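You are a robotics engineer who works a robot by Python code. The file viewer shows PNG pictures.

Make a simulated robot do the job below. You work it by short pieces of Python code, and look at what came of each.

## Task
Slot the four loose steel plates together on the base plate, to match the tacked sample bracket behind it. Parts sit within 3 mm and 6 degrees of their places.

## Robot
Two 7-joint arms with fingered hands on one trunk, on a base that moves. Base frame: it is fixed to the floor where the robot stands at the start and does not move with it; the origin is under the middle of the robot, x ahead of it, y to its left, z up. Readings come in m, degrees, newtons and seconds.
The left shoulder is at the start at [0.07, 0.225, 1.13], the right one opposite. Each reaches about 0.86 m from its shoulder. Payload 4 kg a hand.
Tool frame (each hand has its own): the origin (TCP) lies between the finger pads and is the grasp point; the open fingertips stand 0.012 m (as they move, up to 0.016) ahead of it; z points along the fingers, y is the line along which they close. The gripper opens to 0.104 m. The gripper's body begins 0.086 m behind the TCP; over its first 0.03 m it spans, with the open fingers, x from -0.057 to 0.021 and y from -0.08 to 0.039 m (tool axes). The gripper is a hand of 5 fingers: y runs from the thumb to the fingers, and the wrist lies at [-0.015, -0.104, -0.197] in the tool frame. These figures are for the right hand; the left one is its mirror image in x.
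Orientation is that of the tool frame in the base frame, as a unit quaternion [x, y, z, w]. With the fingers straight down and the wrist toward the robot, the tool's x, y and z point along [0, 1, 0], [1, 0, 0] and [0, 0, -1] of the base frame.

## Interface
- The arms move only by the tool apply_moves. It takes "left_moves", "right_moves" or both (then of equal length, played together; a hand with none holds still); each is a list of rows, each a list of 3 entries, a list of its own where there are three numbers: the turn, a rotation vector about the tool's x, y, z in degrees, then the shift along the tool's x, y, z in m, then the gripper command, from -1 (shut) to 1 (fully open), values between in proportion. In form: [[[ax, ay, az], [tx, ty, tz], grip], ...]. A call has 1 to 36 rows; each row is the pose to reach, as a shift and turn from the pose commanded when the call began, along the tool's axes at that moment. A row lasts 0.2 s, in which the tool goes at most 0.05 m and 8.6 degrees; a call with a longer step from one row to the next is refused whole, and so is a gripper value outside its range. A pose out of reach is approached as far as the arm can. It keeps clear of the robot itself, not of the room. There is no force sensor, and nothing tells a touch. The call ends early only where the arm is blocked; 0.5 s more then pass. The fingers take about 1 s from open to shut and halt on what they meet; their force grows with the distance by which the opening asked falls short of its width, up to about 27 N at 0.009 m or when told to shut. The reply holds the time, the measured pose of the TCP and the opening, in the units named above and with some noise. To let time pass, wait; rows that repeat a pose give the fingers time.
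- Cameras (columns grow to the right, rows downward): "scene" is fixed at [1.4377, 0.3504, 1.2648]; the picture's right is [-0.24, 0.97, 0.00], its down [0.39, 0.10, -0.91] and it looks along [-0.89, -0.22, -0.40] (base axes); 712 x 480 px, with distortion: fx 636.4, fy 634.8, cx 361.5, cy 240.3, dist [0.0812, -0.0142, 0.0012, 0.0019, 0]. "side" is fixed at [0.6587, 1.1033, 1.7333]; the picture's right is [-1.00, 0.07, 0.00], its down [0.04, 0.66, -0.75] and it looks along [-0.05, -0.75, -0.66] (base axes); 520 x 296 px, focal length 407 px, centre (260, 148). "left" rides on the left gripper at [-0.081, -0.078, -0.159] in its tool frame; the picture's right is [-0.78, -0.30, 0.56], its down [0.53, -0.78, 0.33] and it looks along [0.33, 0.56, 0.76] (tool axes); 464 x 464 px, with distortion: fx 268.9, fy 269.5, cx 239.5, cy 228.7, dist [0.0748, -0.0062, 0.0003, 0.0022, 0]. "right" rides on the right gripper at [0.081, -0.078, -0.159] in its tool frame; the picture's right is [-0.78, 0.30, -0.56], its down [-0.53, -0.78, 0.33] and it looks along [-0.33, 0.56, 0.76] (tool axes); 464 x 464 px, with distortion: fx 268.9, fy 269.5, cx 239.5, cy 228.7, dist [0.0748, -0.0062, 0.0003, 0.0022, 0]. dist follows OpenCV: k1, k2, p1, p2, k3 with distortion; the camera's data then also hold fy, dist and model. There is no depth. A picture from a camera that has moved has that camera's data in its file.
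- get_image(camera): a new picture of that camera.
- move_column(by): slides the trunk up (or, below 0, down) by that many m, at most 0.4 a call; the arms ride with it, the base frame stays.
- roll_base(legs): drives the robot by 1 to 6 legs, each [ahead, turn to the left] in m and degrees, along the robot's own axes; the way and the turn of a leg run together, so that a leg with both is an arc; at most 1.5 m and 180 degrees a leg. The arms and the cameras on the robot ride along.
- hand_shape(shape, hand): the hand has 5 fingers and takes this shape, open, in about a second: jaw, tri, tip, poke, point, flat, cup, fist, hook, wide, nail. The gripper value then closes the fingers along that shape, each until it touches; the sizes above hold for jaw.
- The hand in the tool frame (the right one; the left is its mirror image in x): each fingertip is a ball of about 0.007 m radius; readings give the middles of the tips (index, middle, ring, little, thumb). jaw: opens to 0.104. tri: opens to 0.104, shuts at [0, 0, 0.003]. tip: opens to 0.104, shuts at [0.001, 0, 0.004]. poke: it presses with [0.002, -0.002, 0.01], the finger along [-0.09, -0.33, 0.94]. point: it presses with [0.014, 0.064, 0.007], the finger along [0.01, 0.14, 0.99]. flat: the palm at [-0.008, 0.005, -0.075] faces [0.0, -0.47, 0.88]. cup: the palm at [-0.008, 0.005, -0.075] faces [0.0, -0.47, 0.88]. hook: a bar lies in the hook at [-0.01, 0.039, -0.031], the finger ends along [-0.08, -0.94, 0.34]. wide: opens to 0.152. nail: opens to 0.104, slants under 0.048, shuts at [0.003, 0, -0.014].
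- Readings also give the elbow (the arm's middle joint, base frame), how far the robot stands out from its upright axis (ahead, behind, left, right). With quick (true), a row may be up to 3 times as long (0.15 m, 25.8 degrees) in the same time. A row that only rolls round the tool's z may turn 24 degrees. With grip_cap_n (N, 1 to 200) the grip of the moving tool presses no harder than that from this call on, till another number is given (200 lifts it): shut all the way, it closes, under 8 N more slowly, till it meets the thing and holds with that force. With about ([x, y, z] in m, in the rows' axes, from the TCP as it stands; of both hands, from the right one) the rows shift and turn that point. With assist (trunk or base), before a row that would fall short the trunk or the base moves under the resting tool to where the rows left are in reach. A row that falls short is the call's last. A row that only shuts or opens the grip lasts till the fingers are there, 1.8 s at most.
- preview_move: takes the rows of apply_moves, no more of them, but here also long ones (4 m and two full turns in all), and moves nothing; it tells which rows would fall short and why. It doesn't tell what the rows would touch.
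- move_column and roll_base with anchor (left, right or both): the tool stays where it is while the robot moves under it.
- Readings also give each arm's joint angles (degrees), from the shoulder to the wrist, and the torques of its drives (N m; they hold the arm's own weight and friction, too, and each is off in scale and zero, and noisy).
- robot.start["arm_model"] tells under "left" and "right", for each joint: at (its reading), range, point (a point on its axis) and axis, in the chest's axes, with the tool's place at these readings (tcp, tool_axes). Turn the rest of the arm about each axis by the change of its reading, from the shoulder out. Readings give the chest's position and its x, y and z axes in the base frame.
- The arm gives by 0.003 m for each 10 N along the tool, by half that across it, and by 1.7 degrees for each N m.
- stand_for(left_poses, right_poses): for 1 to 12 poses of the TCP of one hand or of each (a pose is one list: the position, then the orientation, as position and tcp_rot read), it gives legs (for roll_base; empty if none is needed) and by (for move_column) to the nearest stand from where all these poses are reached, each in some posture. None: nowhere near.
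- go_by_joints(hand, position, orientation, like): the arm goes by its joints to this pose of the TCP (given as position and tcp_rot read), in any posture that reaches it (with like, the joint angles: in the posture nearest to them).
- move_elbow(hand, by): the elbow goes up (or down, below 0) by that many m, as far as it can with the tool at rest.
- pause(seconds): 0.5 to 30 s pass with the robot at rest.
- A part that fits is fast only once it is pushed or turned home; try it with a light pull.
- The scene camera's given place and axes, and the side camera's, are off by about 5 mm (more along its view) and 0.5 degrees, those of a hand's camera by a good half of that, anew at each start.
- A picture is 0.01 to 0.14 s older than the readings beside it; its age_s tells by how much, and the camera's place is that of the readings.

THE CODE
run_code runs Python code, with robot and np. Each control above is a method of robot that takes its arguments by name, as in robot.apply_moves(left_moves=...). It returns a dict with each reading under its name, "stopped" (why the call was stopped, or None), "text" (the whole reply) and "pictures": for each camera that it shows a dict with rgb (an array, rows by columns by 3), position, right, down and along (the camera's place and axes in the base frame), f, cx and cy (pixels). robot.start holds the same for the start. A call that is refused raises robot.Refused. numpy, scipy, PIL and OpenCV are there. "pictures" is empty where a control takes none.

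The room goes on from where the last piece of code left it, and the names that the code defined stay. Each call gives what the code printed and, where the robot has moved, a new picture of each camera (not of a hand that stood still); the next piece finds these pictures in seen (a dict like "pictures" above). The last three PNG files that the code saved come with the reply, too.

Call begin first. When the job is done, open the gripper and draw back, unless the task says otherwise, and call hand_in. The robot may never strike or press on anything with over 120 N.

Request:
begin()

```text
The code runs in /workdir/runs/start0.
time: 0.0
left_position: [0.5192, 0.3234, 1.1144]
left_tcp_rot: [0.707, 0.707, 0.0, 0.0]
left_grip_width: 0.1035
left_shape: jaw
left_fingertips: [[-0.0061, 0.0583, 0.003], [0.0117, 0.0588, 0.0039], [0.0282, 0.0598, 0.0001], [0.0432, 0.0574, -0.0195], [-0.0003, -0.0591, 0.0022]]
left_joint angles: [70.6, 53.1, -26.5, 108.9, 64.1, -110.4, 33.1]
left_joint torques: [12.29, 3.07, 5.74, 0.67, -0.39, 0.52, 0.23]
left_elbow: [0.2683, 0.4842, 1.0787]
right_position: [0.5295, -0.0743, 1.0388]
right_tcp_rot: [0.707, 0.707, 0.0, 0.0]
right_grip_width: 0.1033
right_shape: jaw
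right_fingertips: [[0.0052, 0.0583, 0.0033], [-0.0113, 0.0588, 0.0039], [-0.0279, 0.0592, -0.0003], [-0.0431, 0.0568, -0.0193], [-0.0001, -0.0589, 0.0019]]
right_joint angles: [91.0, 30.7, -71.5, 111.2, -119.1, 99.0, -107.0]
right_joint torques: [10.36, -1.07, 8.45, -0.96, -0.49, -0.3, 0.05]
right_elbow: [0.3652, -0.3749, 1.1417]
trunk travel left (down, up): [-0.625, 0.315]
robot x, y, heading: [0.0004, 0.0014, 0.2]
stands out: [0.606, 0.27, 0.565, 0.448]
chest position: [0.0007, 0.0005, 1.1304]
chest axes: [[1.0, 0.0, -0.0002], [0.0, 1.0, -0.0001], [0.0002, 0.0001, 1.0]]
at 0 s; pictures: scene, right, left, side
```

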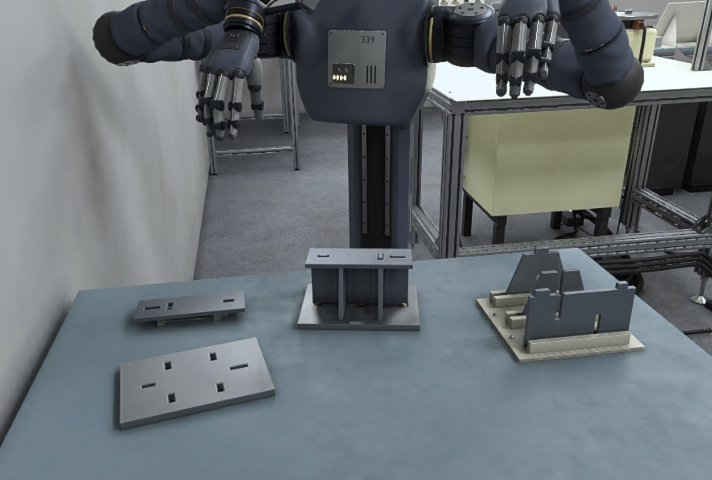

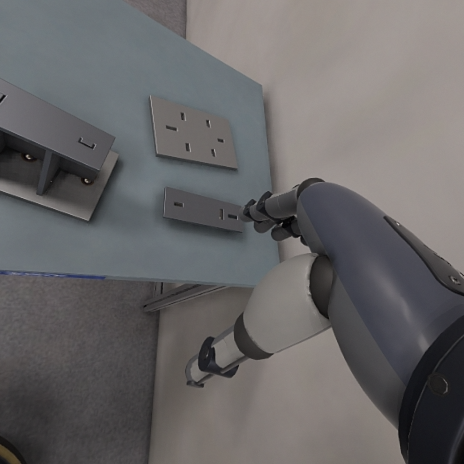

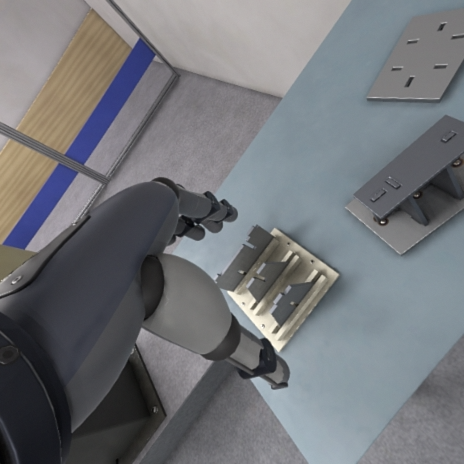

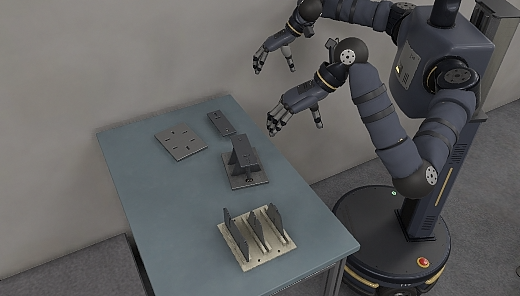

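```python
import cv2, json
from PIL import Image
S=robot.start
print(S.keys())
for k,v in S['pictures'].items():
    print(k,{a:(b if a!='rgb' else b.shape) for a,b in v.items()})
print(S['arm_model'])
def crop(p,box,s,name):
    im=Image.fromarray(p['rgb'].astype('uint8')).crop(box); im=im.resize((int(im.width*s),int(im.height*s)),Image.BICUBIC); im.save(name)
P0=S['pictures']
crop(P0['scene'],(100,230,440,440),4,'a.png')
crop(P0['scene'],(460,230,660,380),6,'b.png')
crop(P0['side'],(140,90,320,280),6,'c.png')
```

```text
dict_keys(['stopped', 'text', 'time', 'left_position', 'left_tcp_rot', 'left_grip_width', 'left_shape', 'left_fingertips', 'left_joint angles', 'left_joint torques', 'left_elbow', 'right_position', 'right_tcp_rot', 'right_grip_width', 'right_shape', 'right_fingertips', 'right_joint angles', 'right_joint torques', 'right_elbow', 'trunk travel left (down, up)', 'robot x, y, heading', 'stands out', 'chest position', 'chest axes', 'pictures', 'arm_model'])
scene {'position': array([1.4377, 0.3504, 1.2648]), 'right': array([-0.2442,  0.9697,  0.    ]), 'down': array([ 0.3915,  0.0986, -0.9149]), 'along': array([-0.8872, -0.2234, -0.4037]), 'f': 636.4, 'cx': 361.5, 'cy': 240.3, 'fy': 634.8, 'dist': array([ 0.0812, -0.0142,  0.0012,  0.0019,  0.    ]), 'model': 'radial', 'age_s': 0.073, 'rgb': (480, 712, 3)}
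right {'position': array([0.4513, 0.0079, 1.1995]), 'right': array([ 0.2955, -0.7764,  0.5566]), 'down': array([-0.7768, -0.5345, -0.3331]), 'along': array([ 0.5562, -0.3339, -0.761 ]), 'f': 268.9, 'cx': 239.5, 'cy': 228.7, 'fy': 269.5, 'dist': array([ 0.0748, -0.0062,  0.0003,  0.0022,  0.    ]), 'model': 'radial', 'age_s': 0.075, 'rgb': (464, 464, 3)}
left {'position': array([0.4381, 0.2447, 1.2757]), 'right': array([-0.2965, -0.7758, -0.557 ]), 'down': array([-0.7764,  0.5354, -0.3325]), 'along': array([ 0.5561,  0.3339, -0.7611]), 'f': 268.9, 'cx': 239.5, 'cy': 228.7, 'fy': 269.5, 'dist': array([ 0.0748, -0.0062,  0.0003,  0.0022,  0.    ]), 'model': 'radial', 'age_s': 0.09, 'rgb': (464, 464, 3)}
side {'position': array([0.6587, 1.1033, 1.7333]), 'right': array([-0.9977,  0.068 ,  0.    ]), 'down': array([ 0.0447,  0.6564, -0.7531]), 'along': array([-0.0512, -0.7514, -0.6579]), 'f': 406.6, 'cx': 260.0, 'cy': 148.0, 'age_s': 0.1, 'rgb': (296, 520, 3)}
{'left': {'at': [70.58, 53.12, -26.53, 108.88, 64.11, -110.39, 33.15], 'range': [[-66.0, 170.0], [-23.0, 147.0], [-147.0, 147.0], [2.0, 144.0], [-164.0, 164.0], [-115.0, 115.0], [-172.0, 172.0]], 'point': [[0.0698, 0.1549, 0.0001], [0.0698, 0.2249, 0.0001], [0.1258, 0.3041, -0.0196], [0.2693, 0.4835, -0.0512], [0.3255, 0.446, 0.0242], [0.4133, 0.338, 0.1824], [0.4465, 0.338, 0.1385]], 'axis': [[0.0, -1.0, -0.0001], [0.3323, -0.0001, 0.9432], [-0.5661, -0.7999, 0.1994], [0.5266, -0.5369, -0.6591], [-0.417, 0.5125, -0.7506], [-0.4366, -0.8373, -0.3291], [-0.602, 0.0, 0.7985]], 'slides': [False, False, False, False, False, False, False], 'tcp': [0.5178, 0.323, -0.0148], 'tool_axes': [[0.0, 1.0, 0.0], [1.0, 0.0, 0.0002], [0.0002, 0.0, -1.0]]}, 'right': {'at': [91.03, 30.73, -71.45, 111.16, -119.12, 99.03, -107.0], 'range': [[-66.0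, 170.0], [-23.0, 147.0], [-147.0, 147.0], [2.0, 144.0], [-164.0, 164.0], [-115.0, 115.0], [-172.0, 172.0]], 'point': [[0.0698, -0.1551, 0.0001], [0.0698, -0.2251, 0.0001], [0.1549, -0.2757, 0.0016], [0.363, -0.3774, 0.0118], [0.396, -0.2874, 0.0441], [0.4246, -0.0883, 0.1072], [0.4578, -0.0883, 0.0633]], 'axis': [[0.0, -1.0, -0.0001], [0.0182, 0.0001, -0.9998], [0.8595, -0.5109, 0.0156], [-0.1798, -0.2735, 0.9449], [0.1361, 0.9444, 0.2993], [-0.7636, 0.2924, -0.5756], [0.602, 0.0001, -0.7985]], 'slides': [False, False, False, False, False, False, False], 'tcp': [0.5291, -0.0733, -0.09], 'tool_axes': [[0.0, 1.0, 0.0001], [1.0, 0.0, 0.0002], [0.0002, 0.0001, -1.0]]}}
at 0 s; pictures: a.png, b.png, c.png
```

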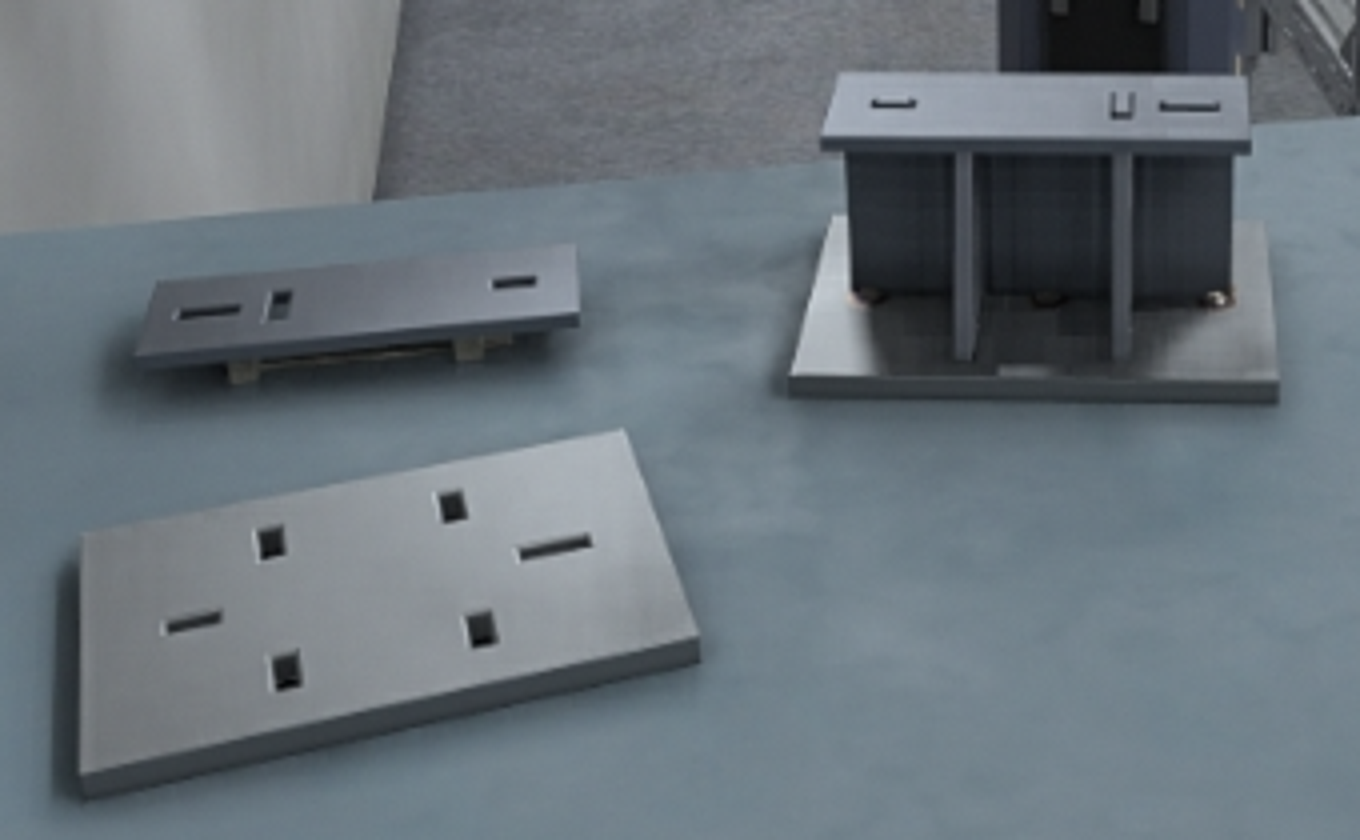

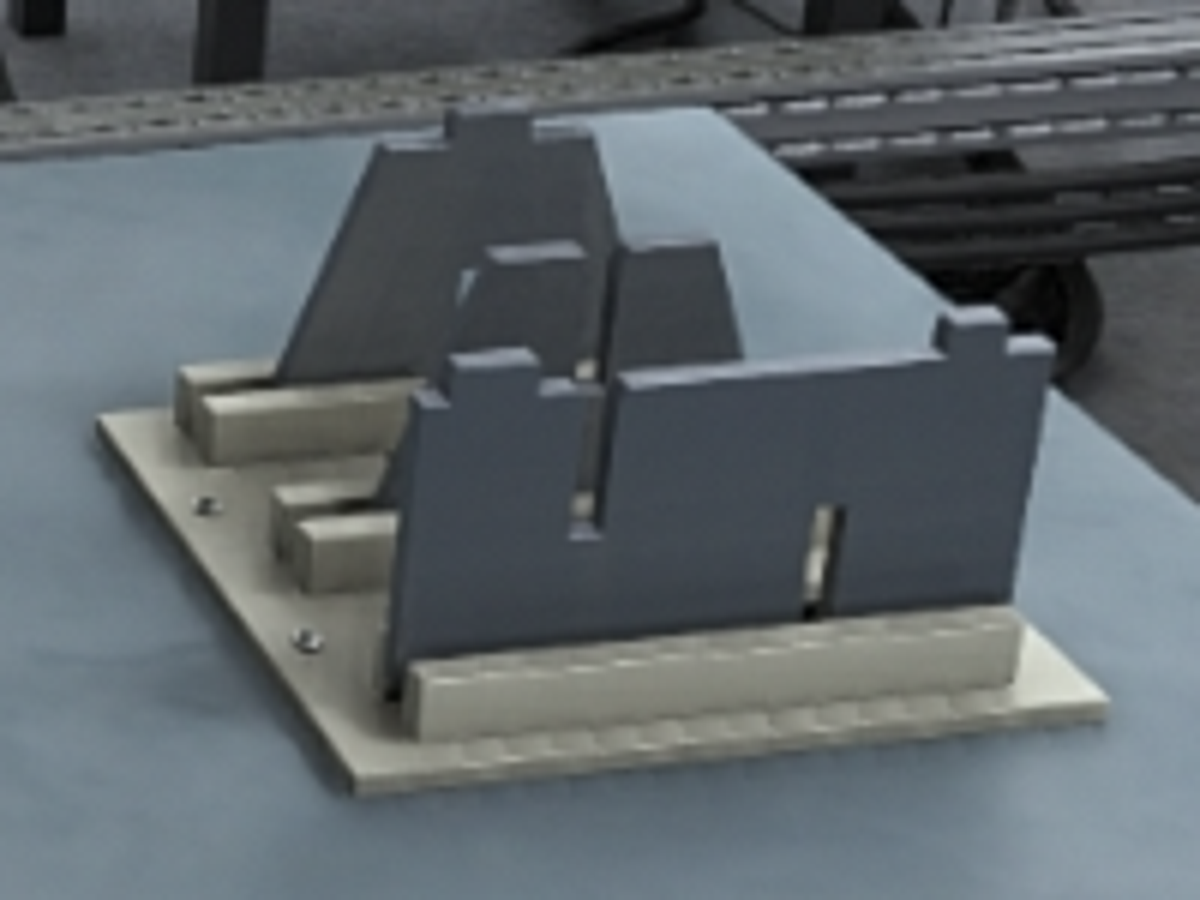

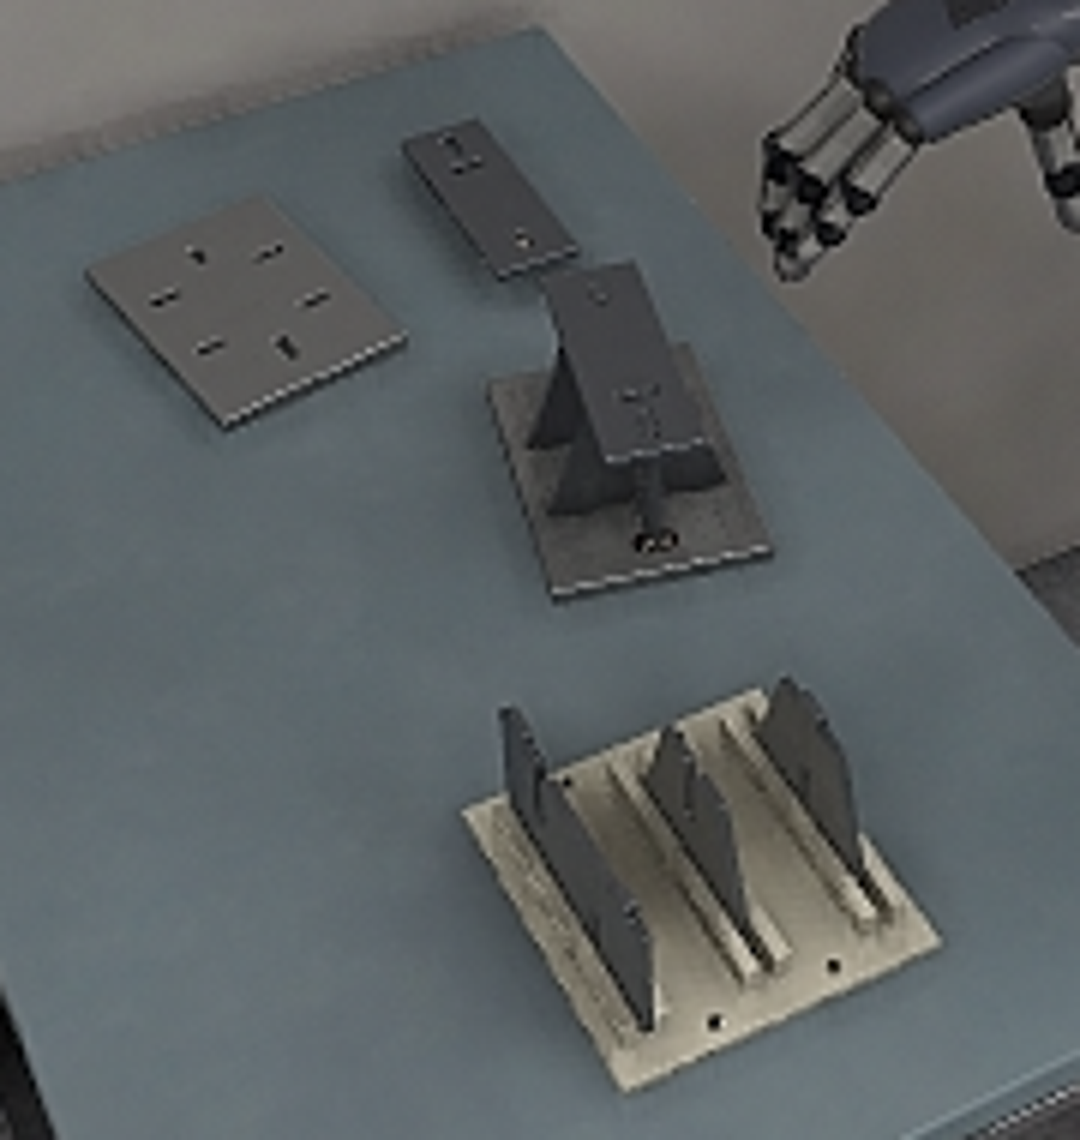

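```python
from scipy.spatial.transform import Rotation as Rot
from scipy.optimize import least_squares
np.set_printoptions(precision=4,suppress=True,linewidth=150)
def camR(p): return np.array([p['right'],p['down'],p['along']],float)
def KD(p):
    K=np.array([[p['f'],0,p['cx']],[0,p.get('fy',p['f']),p['cy']],[0,0,1.]]); D=np.array(p.get('dist',np.zeros(5)),float); return K,D
def proj(p,X):
    X=np.atleast_2d(np.array(X,float)); K,D=KD(p)
    c=(X-p['position'])@camR(p).T
    x=c[:,0]/c[:,2]; y=c[:,1]/c[:,2]; r2=x*x+y*y
    k=1+D[0]*r2+D[1]*r2*r2
    xd=x*k+2*D[2]*x*y+D[3]*(r2+2*x*x); yd=y*k+D[2]*(r2+2*y*y)+2*D[3]*x*y
    return np.c_[K[0,0]*xd+K[0,2],K[1,1]*yd+K[1,2]]
def ray(p,uv):
    K,D=KD(p); n=cv2.undistortPointsIter(np.array([[uv]],float),K,D,None,None,(3,50,1e-9))[0,0]
    d=np.array([n[0],n[1],1])@camR(p); return d/np.linalg.norm(d)
def onz(p,uv,z):
    d=ray(p,uv); return p['position']+d*(z-p['position'][2])/d[2]
def tri(obs):
    A=np.zeros((3,3));b=np.zeros(3)
    for p,uv in obs:
        d=ray(p,uv);M=np.eye(3)-np.outer(d,d);A+=M;b+=M@p['position']
    X=np.linalg.solve(A,b); return X,[np.round(proj(p,X)[0]-uv,1) for p,uv in obs]
a=lambda u,v:(100+u/4-.5,230+v/4-.5); b=lambda u,v:(460+u/6-.5,230+v/6-.5); c=lambda u,v:(140+u/6-.5,90+v/6-.5)
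sc,sd=P0['scene'],P0['side']
for n,u,v in [('base',a(83,535),c(262,195)),('base',a(625,430),c(407,338)),('base',a(698,637),c(225,425)),('base',a(82,775),c(87,272)),
 ('top',a(157,282),c(475,120)),('top',a(577,245),c(578,250)),('top',a(578,313),c(500,275)),('top',a(135,355),c(403,143)),
 ('stop',a(838,72),c(635,262)),('stop',a(1247,77),c(705,440)),('stop',a(1250,140),c(607,458)),('stop',a(821,137),c(545,280)),
 ('sbase',a(1278,381),c(555,595)),('sbase',a(789,376),c(487,380)),('sbase',a(1265,222),c(772,548)),
 ('rack',b(98,415),c(762,690)),('rack',b(355,778),c(463,812)),('rack',b(1108,700),c(625,1088)),
 ('web',b(1045,340),c(650,940)),('web',b(425,395),c(507,712))]:
    print(n,*tri([(sc,u),(sd,v)]))
```

```text
base [ 0.8622 -0.1064  0.8095] [array([-3.3, -4.7]), array([-0.2,  1.9])]
base [0.7693 0.0337 0.8096] [array([-2.6, -3.8]), array([-0.3,  1.7])]
base [0.8681 0.0987 0.8091] [array([-2.5, -3.6]), array([-0.3,  1.5])]
base [ 0.9611 -0.0406  0.809 ] [array([-3.1, -4.5]), array([-0.2,  1.6])]
top [ 0.7306 -0.1618  0.8199] [array([-2.9, -4.2]), array([-0.1,  1.9])]
top [ 0.6688 -0.0274  0.8193] [array([-2.6, -3.8]), array([-0.2,  1.9])]
top [ 0.7152 -0.0067  0.8193] [array([-2.8, -4.1]), array([-0.3,  2. ])]
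top [ 0.7756 -0.1422  0.8185] [array([-3.1, -4.4]), array([-0.1,  1.9])]
stop [0.6371 0.0665 0.8855] [array([-2.3, -3.3]), array([-0.2,  1.8])]
stop [0.6081 0.2121 0.8866] [array([-2.3, -3.2]), array([-0.3,  1.8])]
stop [0.6579 0.2218 0.8862] [array([-2.6, -3.5]), array([-0.4,  1.9])]
stop [0.6867 0.0767 0.8838] [array([-2.4, -3.6]), array([-0.2,  1.8])]
sbase [0.6877 0.2396 0.8094] [array([-2.2, -2.8]), array([-0.4,  1.5])]
sbase [0.7233 0.0744 0.8098] [array([-2.8, -4. ]), array([-0.4,  2. ])]
sbase [0.5736 0.2154 0.8101] [array([-2.2, -2.9]), array([-0.4,  1.7])]
rack [0.5864 0.3078 0.8054] [array([-2.3, -2.8]), array([-0.5,  1.7])]
rack [0.7338 0.3731 0.8065] [array([-2.3, -2.6]), array([-0.5,  1.4])]
rack [0.6631 0.526  0.8069] [array([-2.6, -2.4]), array([-0.7,  1.5])]
web [0.6493 0.5046 0.8832] [array([-2. , -1.9]), array([-0.5,  1.2])]
web [0.7082 0.3796 0.8845] [array([-2.1, -2.4]), array([-0.5,  1.4])]
at 0 s; pictures: none, as the robot has not moved
```

```python
for u,v in [((79,290),(230,95)),((578,248),(360,246))]:
    print(tri([(sc,u),(sd,v)]))
print(onz(sd,(96,131),0.8),onz(sd,(153,295),0.8),onz(sd,(250,295),0.8))
crop(sd,(240,130,500,296),5,'a.png')
crop(P0['right'],(0,60,300,360),4,'b.png')
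crop(P0['left'],(164,0,464,380),3.5,'c.png')
```

```text
(array([ 0.6867, -0.2945,  0.7959]), [array([-2.6, -3.6]), array([-0. ,  1.7])])
(array([0.3423, 0.4654, 0.7973]), [array([-1.7, -1.9]), array([-0.4,  1.5])])
[ 1.1792 -0.098   0.8   ] [0.887  0.5695 0.8   ] [0.6482 0.5858 0.8   ]
at 0 s; pictures: a.png, b.png, c.png
```

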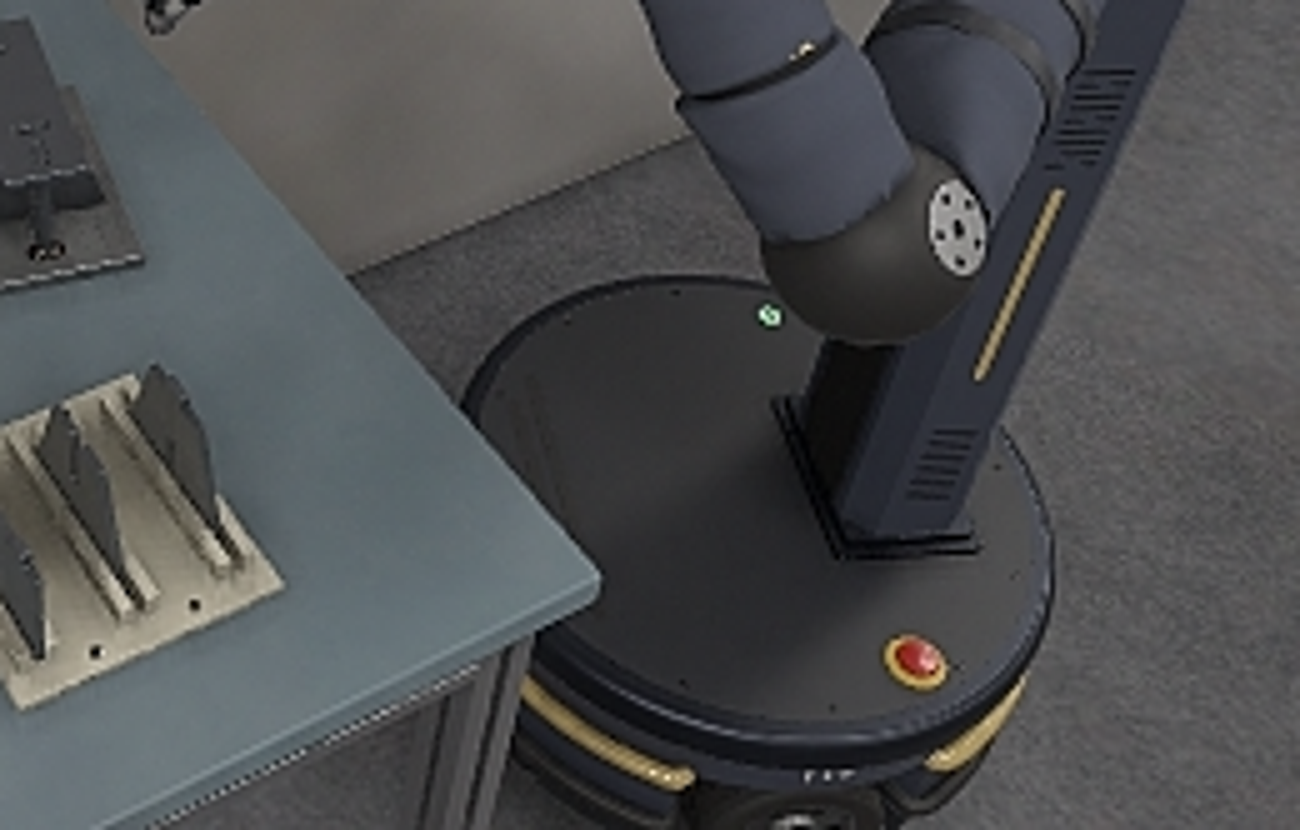

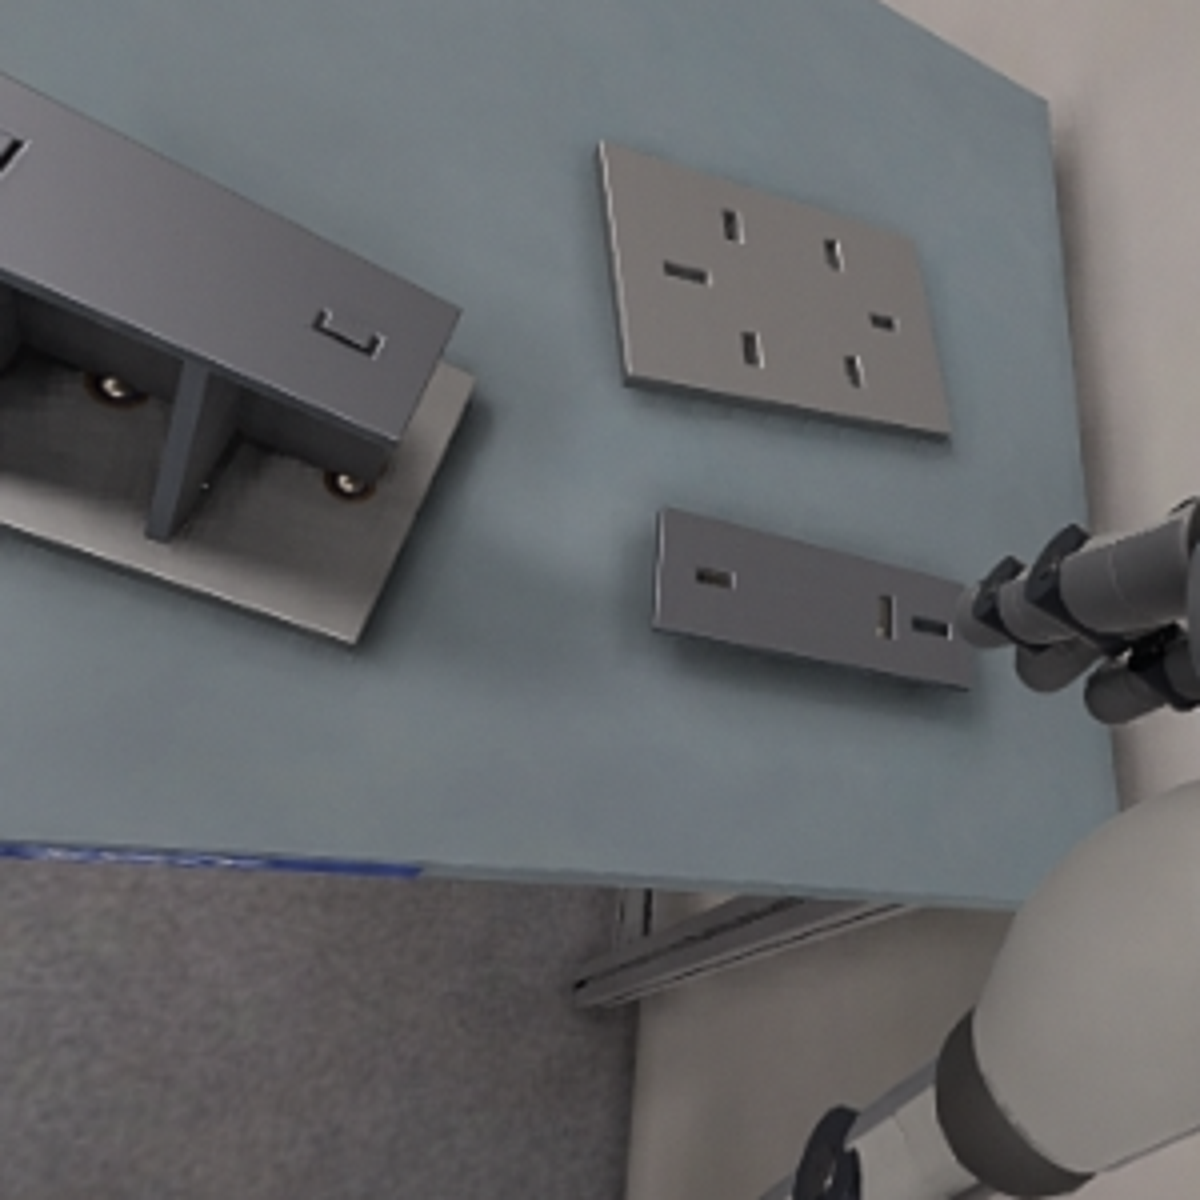

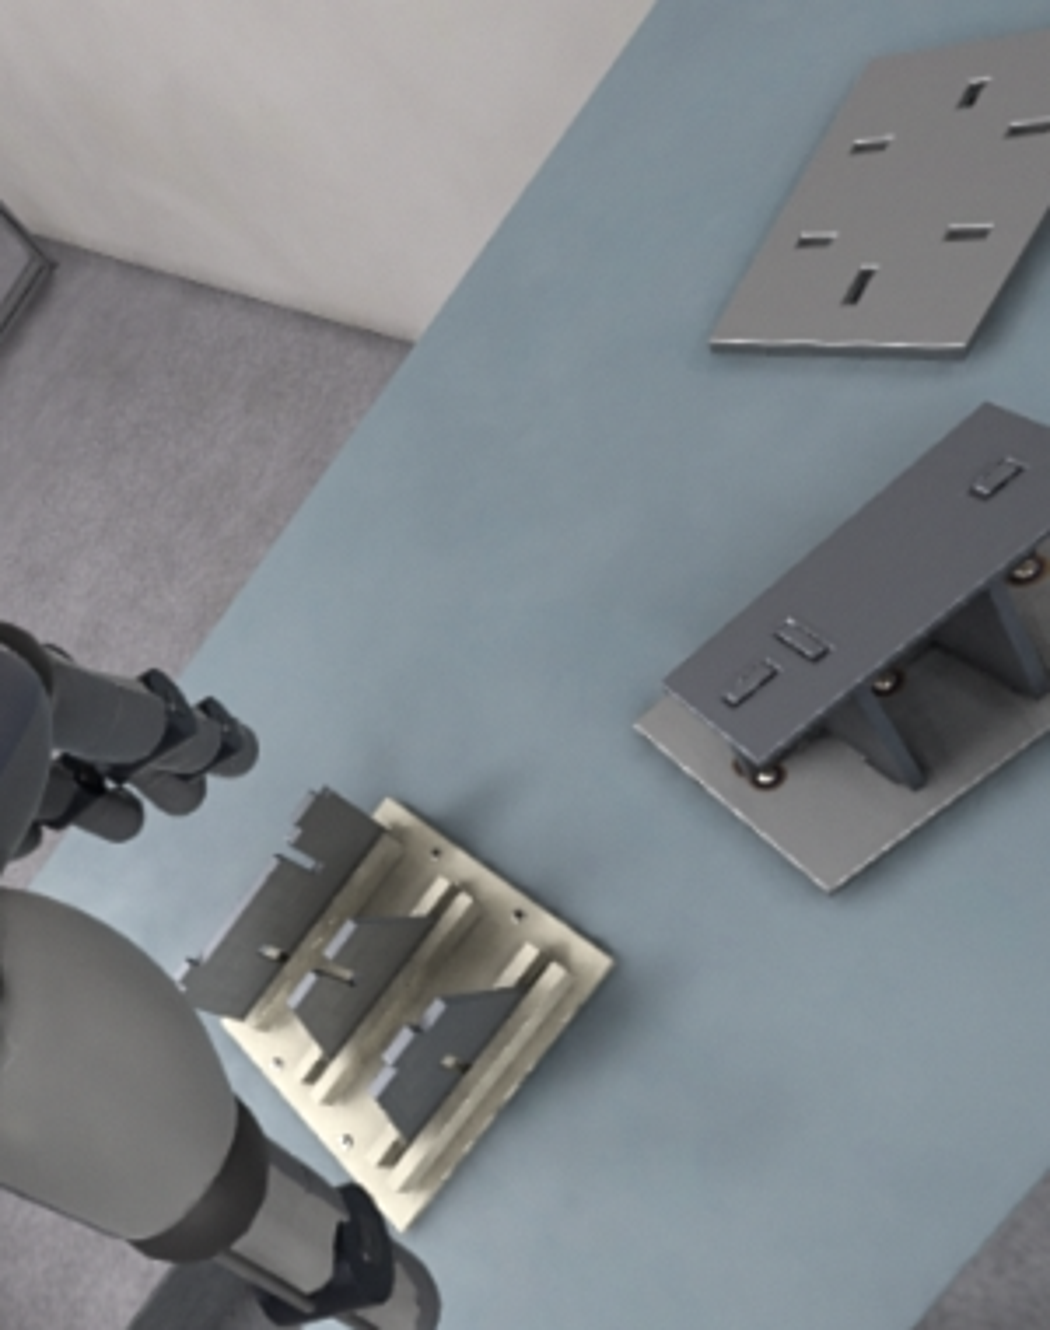

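```python
import time, os
print(os.cpu_count())
r=robot.get_image(camera='left'); print(r.keys()); print(r['text'])
L=[]
for i in range(6):
    r=robot.pause(seconds=0.5); L.append(np.r_[r['left_position'],r['left_tcp_rot'],r['robot x, y, heading'],r['chest position']])
print(np.array(L)); print(r['text'])
L=[]
for i in range(5):
    r=robot.get_image(camera='left');p=r['pictures']['left'];print(p['position'],p['along'],p['right']);L.append(p['rgb'].astype(float))
print(np.std(L,axis=0).mean())
```

```text
2
dict_keys(['stopped', 'text', 'taken', 'pictures'])
taken
[[0.5192 0.3233 1.1145 0.707  0.707  0.     0.     0.0004 0.0014 0.2    0.0007 0.0005 1.1304]
 [0.5192 0.3234 1.1144 0.707  0.707  0.     0.     0.0004 0.0014 0.2    0.0007 0.0005 1.1304]
 [0.5192 0.3234 1.1144 0.707  0.707  0.     0.     0.0004 0.0014 0.2    0.0007 0.0005 1.1304]
 [0.5192 0.3234 1.1144 0.707  0.707  0.     0.     0.0004 0.0014 0.2    0.0007 0.0005 1.1304]
 [0.5192 0.3234 1.1144 0.707  0.707  0.     0.     0.0004 0.0014 0.2    0.0007 0.0005 1.1304]
 [0.5192 0.3234 1.1144 0.707  0.707  0.     0.     0.0004 0.0014 0.2    0.0007 0.0005 1.1304]]
time: 3.1
left_position: [0.5192, 0.3234, 1.1144]
left_tcp_rot: [0.707, 0.707, 0.0, 0.0]
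left_grip_width: 0.1035
left_shape: jaw
left_fingertips: [[-0.0061, 0.0583, 0.003], [0.0117, 0.0588, 0.0039], [0.0282, 0.0598, 0.0001], [0.0432, 0.0574, -0.0195], [-0.0003, -0.0591, 0.0022]]
left_joint angles: [70.6, 53.1, -26.5, 108.9, 64.1, -110.4, 33.1]
left_joint torques: [12.28, 2.78, 5.47, 0.69, -0.38, 0.47, 0.22]
left_elbow: [0.2678, 0.4835, 1.0788]
right_position: [0.5295, -0.0743, 1.0388]
right_tcp_rot: [0.707, 0.707, 0.0, 0.0]
right_grip_width: 0.1033
right_shape: jaw
right_fingertips: [[0.0052, 0.0583, 0.0033], [-0.0113, 0.0588, 0.0039], [-0.0279, 0.0592, -0.0003], [-0.0431, 0.0568, -0.0193], [-0.0001, -0.0589, 0.0019]]
right_joint angles: [91.0, 30.7, -71.5, 111.2, -119.1, 99.0, -107.0]
right_joint torques: [10.4, -0.89, 8.62, -1.04, -0.51, -0.31, 0.06]
right_elbow: [0.3652, -0.3749, 1.1417]
trunk travel left (down, up): [-0.625, 0.315]
robot x, y, heading: [0.0004, 0.0014, 0.2]
stands out: [0.606, 0.27, 0.565, 0.448]
chest position: [0.0007, 0.0005, 1.1304]
chest axes: [[1.0, 0.0, -0.0002], [0.0, 1.0, -0.0001], [0.0002, 0.0001, 1.0]]
[0.4381 0.2447 1.2757] [ 0.5561  0.3338 -0.7611] [-0.2965 -0.7759 -0.5569]
[0.4381 0.2447 1.2757] [ 0.5561  0.3338 -0.7611] [-0.2965 -0.7759 -0.5569]
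[0.4381 0.2447 1.2757] [ 0.5561  0.3338 -0.7611] [-0.2965 -0.7759 -0.5569]
[0.4381 0.2447 1.2757] [ 0.5561  0.3338 -0.7611] [-0.2965 -0.7759 -0.5569]
[0.4381 0.2447 1.2757] [ 0.5561  0.3338 -0.7611] [-0.2965 -0.7759 -0.5569]
4.31315102450324
at 3 s; pictures: scene, side
```

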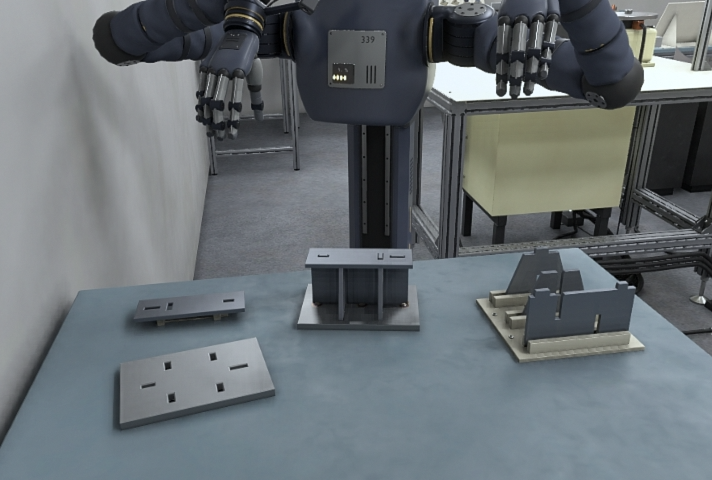

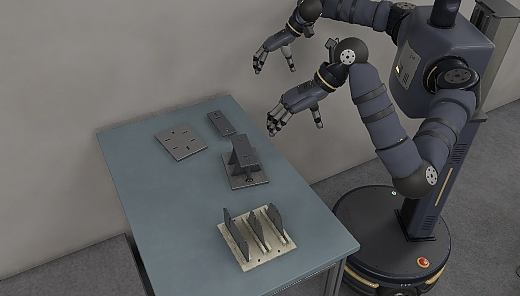

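```python
th=np.radians(24.4); NN=np.array([np.cos(th),np.sin(th),0]); TT=np.array([-np.sin(th),np.cos(th),0])
nt=lambda X:np.array([X@NN,X@TT,X[2]])
for uv in [(310,185),(378,158.6),(10,283),(120,238)]:
    print(nt(onz(sd,uv,0)))
print('chest bottom',nt(tri([(sc,(370,122)),(sd,(412,118))])[0]))
AM=S['arm_model']
def fk(hand,q,full=False):
    m=AM[hand]; R=np.eye(3); t=np.zeros(3); pts=[];axs=[]
    for i in range(7):
        ax=np.array(m['axis'][i]);ax=ax/np.linalg.norm(ax); p=np.array(m['point'][i])
        pts.append(R@p+t); axs.append(R@ax)
        Ri=Rot.from_rotvec(ax*np.radians(q[i]-m['at'][i])).as_matrix()
        t=t+R@(p-Ri@p); R=R@Ri
    P=R@np.array(m['tcp'])+t; RR=R@np.array(m['tool_axes']).T
    return (P,RR,np.array(pts),np.array(axs)) if full else (P,RR)
def Ryaw(yaw):
    y=np.radians(yaw); return np.array([[-np.sin(y),np.cos(y),0],[np.cos(y),np.sin(y),0],[0,0,-1.]]).T
def Rz(a): return Rot.from_euler('z',a,degrees=True).as_matrix()
def ik(hand,P,R,stand,q0,iters=60,wmid=0.3):
    # stand: x,y,heading,chest z
    Rb=Rz(stand[2]); Pc=Rb.T@(P-np.array([stand[0],stand[1],stand[3]])); Rc=Rb.T@R
    lim=np.array(AM[hand]['range']); q=np.array(q0,float); mid=lim.mean(1); half=(lim[:,1]-lim[:,0])/2
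    for it in range(iters):
        p,r,pts,axs=fk(hand,q,True)
        e=np.r_[Pc-p,0.3*Rot.from_matrix(Rc@r.T).as_rotvec()]
        J=np.vstack([np.cross(axs,p-pts).T,0.3*axs.T])
        Ji=J.T@np.linalg.inv(J@J.T+1e-4*np.eye(6))
        dq=Ji@e
        if it<iters-8:
            u=(q-mid)/half; dq+=(np.eye(7)-Ji@J)@(-wmid*u**5)
        dq*=min(1,0.4/max(1e-9,np.abs(dq).max()))
        q=np.clip(q+np.degrees(dq),lim[:,0],lim[:,1])
    p,r,pts,axs=fk(hand,q,True)
    err=np.linalg.norm(np.r_[Pc-p,0.3*Rot.from_matrix(Rc@r.T).as_rotvec()])
    marg=np.minimum(q-lim[:,0],lim[:,1]-q).min()
    return q,err,marg,Rb@pts[3]+np.array([stand[0],stand[1],stand[3]])
rng=np.random.default_rng(0)
def ikall(hand,P,R,stand,n=6):
    lim=np.array(AM[hand]['range']); out=[]
    for i in range(n):
        q0=AM[hand]['at'] if i==0 else np.r_[rng.uniform(20,90),rng.uniform(10,60),rng.uniform(-70,20),70,rng.uniform(-120,120),rng.choice([-60,60]),rng.uniform(-120,120)]
        s=ik(hand,P,R,stand,q0,40)
        if s[1]<1e-3: out.append(s)
    return sorted(out,key=lambda s:-s[2])
W=lambda n,t,z:n*NN+t*TT+np.array([0,0,z])
t0=time.time()
st=(*W(0.23,-0.12,0)[:2],10,1.25)
for name,P,yaw in [('ribpick',W(.74,.122,.87),25),('ribplace',W(.786,-.36,.87),-56.5),('webpick',W(.79,.122,.87),205),('webplace',W(.786,-.36,.87),33.5),('webplace2',W(.786,-.36,.87),213.5),('toppick',W(.623,-.375,.82),204)]:
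    o=ikall('left',P,Ryaw(yaw),st); print(name,[(np.round(s[0]),round(s[2])) for s in o[:2]])
print(time.time()-t0)
```

```text
[ 0.0131 -0.5847 -0.    ]
[-0.4906 -0.5732  0.    ]
[ 1.6052 -0.7226  0.    ]
[ 1.0875 -0.7348  0.    ]
chest bottom [0.0811 0.0016 0.9216]
ribpick [(array([  3.,  72., -31., 123.,  24., -61.,  69.]), 21), (array([  0.,  71., -27., 123.,  24., -62.,  67.]), 21)]
ribplace [(array([ 62.,   6., -75.,  60.,  72., -50., -20.]), 29), (array([ 58.,   4., -67.,  60.,  66., -54., -22.]), 27)]
webpick [(array([  77.,   45., -102.,   61.,  -69.,   99.,   29.]), 16), (array([  77.,   45., -102.,   61.,  -70.,   99.,   29.]), 16)]
webplace [(array([ 66.,  -9., -88.,  58.,  29., -85.,  96.]), 14), (array([ 61.,  -9., -80.,  58.,  21., -87.,  91.]), 14)]
webplace2 []
toppick []
1.1037909984588623
at 3 s; pictures: none, as the robot has not moved
```

```python
tasks=[('ribpickA',W(.74,.122,.87),25),('ribpickB',W(.69,.122,.87),25),('ribplace',W(.786,-.36,.87),-56.5),('webpick',W(.79,.122,.87),205),('webplace',W(.786,-.36,.87),33.5),('toppick',W(.623,-.375,.82),204)]
t0=time.time()
for st0 in [(0.33,-0.13,0),(0.33,-0.13,24),(0.38,-0.15,10),(0.33,-0.13,-20),(0.30,-0.05,-10),(0.40,-0.2,24)]:
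  for z in (1.2,1.38):
    st=(*W(st0[0],st0[1],0)[:2],st0[2],z); res=[]
    for name,P,yaw in tasks:
        o=ikall('left',P,Ryaw(yaw),st,5); res.append(round(o[0][2]) if o else None)
    print(st0,z,res)
print(time.time()-t0)
```

```text
(0.33, -0.13, 0) 1.2 [None, None, 44, 16, 24, 25]
(0.33, -0.13, 0) 1.38 [25, 21, 43, 35, 23, 13]
(0.33, -0.13, 24) 1.2 [7, None, 18, 17, 1, None]
(0.33, -0.13, 24) 1.38 [32, 26, 10, 25, None, None]
(0.38, -0.15, 10) 1.2 [None, None, 40, 17, 12, 15]
(0.38, -0.15, 10) 1.38 [23, 20, 33, 28, 15, 5]
(0.33, -0.13, -20) 1.2 [None, None, 27, 34, 9, 37]
(0.33, -0.13, -20) 1.38 [14, 23, 49, 25, 22, 42]
(0.3, -0.05, -10) 1.2 [None, None, 52, 20, 27, 25]
(0.3, -0.05, -10) 1.38 [23, 19, 42, 32, 20, None]
(0.4, -0.2, 24) 1.2 [0, None, 32, 13, 11, 8]
(0.4, -0.2, 24) 1.38 [27, 23, 27, 29, 12, 2]
12.396044731140137
at 3 s; pictures: none, as the robot has not moved
```

```python
LAST=None
def upd(r):
    global LAST
    LAST=r
    if r.get('stopped'): print('STOPPED',r['stopped'])
    return r
def stand(r=None):
    r=r or LAST; return (*r['robot x, y, heading'],r['chest position'][2])
def pose(hand,r=None):
    r=r or LAST; return np.array(r[hand+'_position']),Rot.from_quat(r[hand+'_tcp_rot']).as_matrix()
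def fkw(hand,q,st=None):
    st=st or stand(); p,r,pts,axs=fk(hand,q,True); Rb=Rz(st[2]); o=np.array([st[0],st[1],st[3]])
    return Rb@p+o,Rb@r,pts@Rb.T+o
def pathcheck(hand,qa,qb,n=6):
    for s in np.linspace(0,1,n):
        q=np.array(qa)*(1-s)+np.array(qb)*s; p,r,pts=fkw(hand,q)
        print(round(s,2),'elbow',nt(pts[3]).round(3),'wrist',nt(pts[5]).round(3),'tcp',nt(p).round(3),'z',r[:,2].round(2))
def goq(hand,q):
    p,r,_=fkw(hand,q); return upd(robot.go_by_joints(hand=hand,position=list(p),orientation=list(Rot.from_matrix(r).as_quat()),like=[float(x) for x in q]))
r=upd(robot.move_column(by=0.22))
r=upd(robot.roll_base(legs=[[0,20]])); print(r['text'])
q0=r['right_joint angles']; q1=[10,15,-35,115,-100,50,-90]; q2=[-15,12,-10,45,-90,10,-60]
pathcheck('right',q0,q1);pathcheck('right',q1,q2)
```

```text
time: 8.2
left_position: [0.3789, 0.4786, 1.3354]
left_tcp_rot: [0.576, 0.818, 0.0, 0.001]
left_grip_width: 0.1035
left_shape: jaw
left_fingertips: [[-0.0061, 0.0583, 0.003], [0.0117, 0.0588, 0.0039], [0.0282, 0.0598, 0.0001], [0.0432, 0.0574, -0.0195], [-0.0003, -0.0591, 0.0022]]
left_joint angles: [71.2, 53.1, -26.9, 108.6, 64.4, -110.5, 33.2]
left_joint torques: [12.34, 3.04, 5.9, 0.59, -0.35, 0.47, 0.19]
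left_elbow: [0.0924, 0.5419, 1.2993]
right_position: [0.5226, 0.1113, 1.2605]
right_tcp_rot: [0.576, 0.817, 0.0, -0.001]
right_grip_width: 0.1033
right_shape: jaw
right_fingertips: [[0.0052, 0.0583, 0.0033], [-0.0113, 0.0588, 0.0039], [-0.0279, 0.0592, -0.0003], [-0.0431, 0.0568, -0.0193], [-0.0001, -0.0589, 0.0019]]
right_joint angles: [91.6, 30.7, -71.6, 111.0, -118.6, 99.0, -107.0]
right_joint torques: [10.36, -1.15, 8.45, -1.08, -0.5, -0.24, 0.06]
right_elbow: [0.4675, -0.2306, 1.3627]
trunk travel left (down, up): [-0.842, 0.098]
robot x, y, heading: [-0.0032, 0.0044, 19.7]
stands out: [0.605, 0.27, 0.565, 0.447]
chest position: [-0.0, 0.002, 1.3462]
chest axes: [[0.9417, 0.3365, 0.0], [-0.3365, 0.9417, -0.0008], [-0.0003, 0.0007, 1.0]]
0.0 elbow [ 0.33  -0.4    1.361] wrist [ 0.415 -0.117  1.456] tcp [ 0.52  -0.111  1.259] z [-0. -0. -1.]
0.2 elbow [ 0.331 -0.385  1.278] wrist [ 0.423 -0.111  1.393] tcp [ 0.481 -0.032  1.192] z [-0.33  0.18 -0.93]
0.4 elbow [ 0.308 -0.368  1.197] wrist [ 0.421 -0.11   1.329] tcp [0.433 0.034 1.159] z [-0.62  0.35 -0.7 ]
0.6 elbow [ 0.262 -0.348  1.125] wrist [ 0.41  -0.114  1.266] tcp [0.396 0.079 1.153] z [-0.79  0.5  -0.35]
0.8 elbow [ 0.196 -0.327  1.068] wrist [ 0.388 -0.122  1.202] tcp [0.381 0.098 1.159] z [-0.77  0.63  0.06]
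1.0 elbow [ 0.116 -0.305  1.032] wrist [ 0.352 -0.134  1.139] tcp [0.386 0.087 1.156] z [-0.55  0.73  0.41]
0.0 elbow [ 0.116 -0.305  1.032] wrist [ 0.352 -0.134  1.139] tcp [0.386 0.087 1.156] z [-0.55  0.73  0.41]
0.2 elbow [ 0.089 -0.301  1.027] wrist [ 0.367 -0.164  1.05 ] tcp [0.463 0.038 1.053] z [-0.17  0.88  0.44]
0.4 elbow [ 0.062 -0.296  1.024] wrist [ 0.351 -0.202  0.958] tcp [ 0.497 -0.036  0.924] z [0.22 0.92 0.33]
0.6 elbow [ 0.035 -0.292  1.023] wrist [ 0.301 -0.242  0.87 ] tcp [ 0.473 -0.127  0.786] z [0.56 0.82 0.1 ]
0.8 elbow [ 0.008 -0.288  1.025] wrist [ 0.22  -0.28   0.798] tcp [ 0.385 -0.223  0.659] z [ 0.78  0.59 -0.19]
1.0 elbow [-0.02  -0.284  1.029] wrist [ 0.113 -0.309  0.749] tcp [ 0.239 -0.311  0.564] z [ 0.84  0.26 -0.47]
at 8 s; pictures: scene, right, left, side
```

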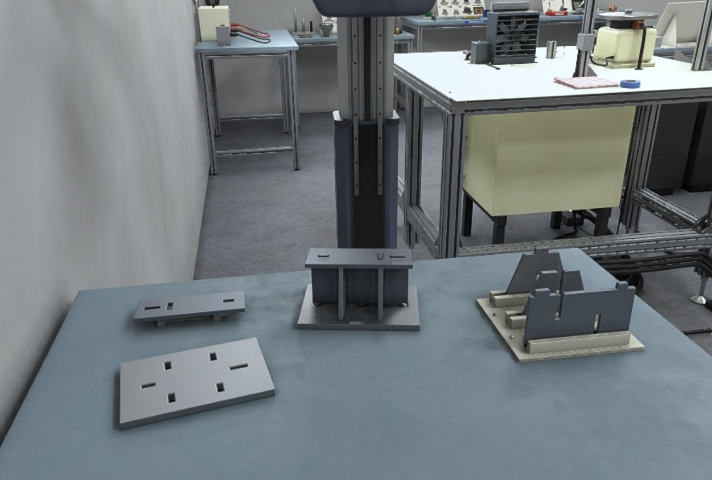

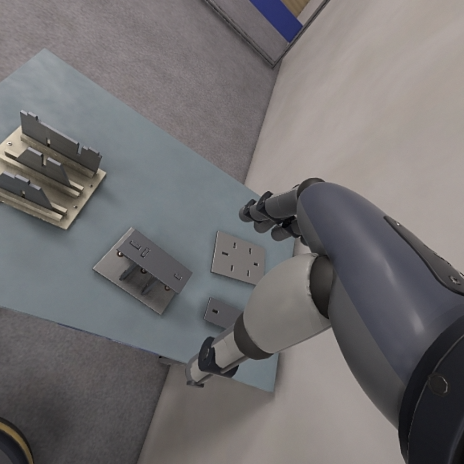

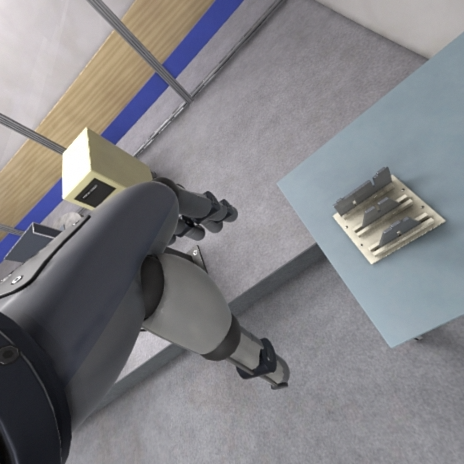

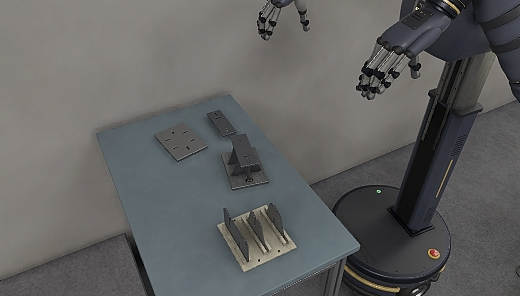

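```python
q1=[30,15,-30,110,-100,40,-90]; q15=[-25,14,-10,105,-90,20,-70]; q2=[-12,8,-5,30,-90,10,-60]
pathcheck('right',q0,q1,4);print();pathcheck('right',q1,q15,4);print();pathcheck('right',q15,q2)
crop(seen['left'],(0,100,330,464),3,'a.png')
```

```text
0.0 elbow [ 0.33  -0.4    1.361] wrist [ 0.415 -0.117  1.456] tcp [ 0.52  -0.111  1.259] z [-0. -0. -1.]
0.33 elbow [ 0.331 -0.375  1.257] wrist [ 0.428 -0.116  1.399] tcp [0.483 0.018 1.229] z [-0.44  0.4  -0.8 ]
0.67 elbow [ 0.293 -0.346  1.158] wrist [ 0.438 -0.133  1.331] tcp [0.466 0.079 1.265] z [-0.7   0.68 -0.23]
1.0 elbow [ 0.219 -0.315  1.077] wrist [ 0.433 -0.165  1.245] tcp [0.505 0.04  1.299] z [-0.48  0.76  0.43]

0.0 elbow [ 0.219 -0.315  1.077] wrist [ 0.433 -0.165  1.245] tcp [0.505 0.04  1.299] z [-0.48  0.76  0.43]
0.33 elbow [ 0.127 -0.307  1.035] wrist [ 0.398 -0.194  1.136] tcp [ 0.523 -0.019  1.195] z [-0.11  0.78  0.61]
0.67 elbow [ 0.026 -0.299  1.025] wrist [ 0.326 -0.222  1.037] tcp [ 0.502 -0.088  1.068] z [0.31 0.75 0.58]
1.0 elbow [-0.074 -0.291  1.047] wrist [ 0.222 -0.249  0.962] tcp [ 0.427 -0.163  0.937] z [0.68 0.64 0.36]

0.0 elbow [-0.074 -0.291  1.047] wrist [ 0.222 -0.249  0.962] tcp [ 0.427 -0.163  0.937] z [0.68 0.64 0.36]
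0.2 elbow [-0.06  -0.286  1.041] wrist [ 0.214 -0.266  0.896] tcp [ 0.417 -0.202  0.825] z [0.8  0.58 0.16]
0.4 elbow [-0.046 -0.281  1.035] wrist [ 0.193 -0.28   0.837] tcp [ 0.382 -0.239  0.724] z [ 0.87  0.5  -0.05]
0.6 elbow [-0.031 -0.275  1.03 ] wrist [ 0.161 -0.291  0.787] tcp [ 0.325 -0.272  0.636] z [ 0.88  0.39 -0.26]
0.8 elbow [-0.017 -0.27   1.026] wrist [ 0.12  -0.298  0.748] tcp [ 0.25  -0.296  0.566] z [ 0.85  0.26 -0.45]
1.0 elbow [-0.002 -0.265  1.022] wrist [ 0.072 -0.298  0.722] tcp [ 0.161 -0.311  0.517] z [ 0.77  0.12 -0.62]
at 8 s; pictures: a.png
```

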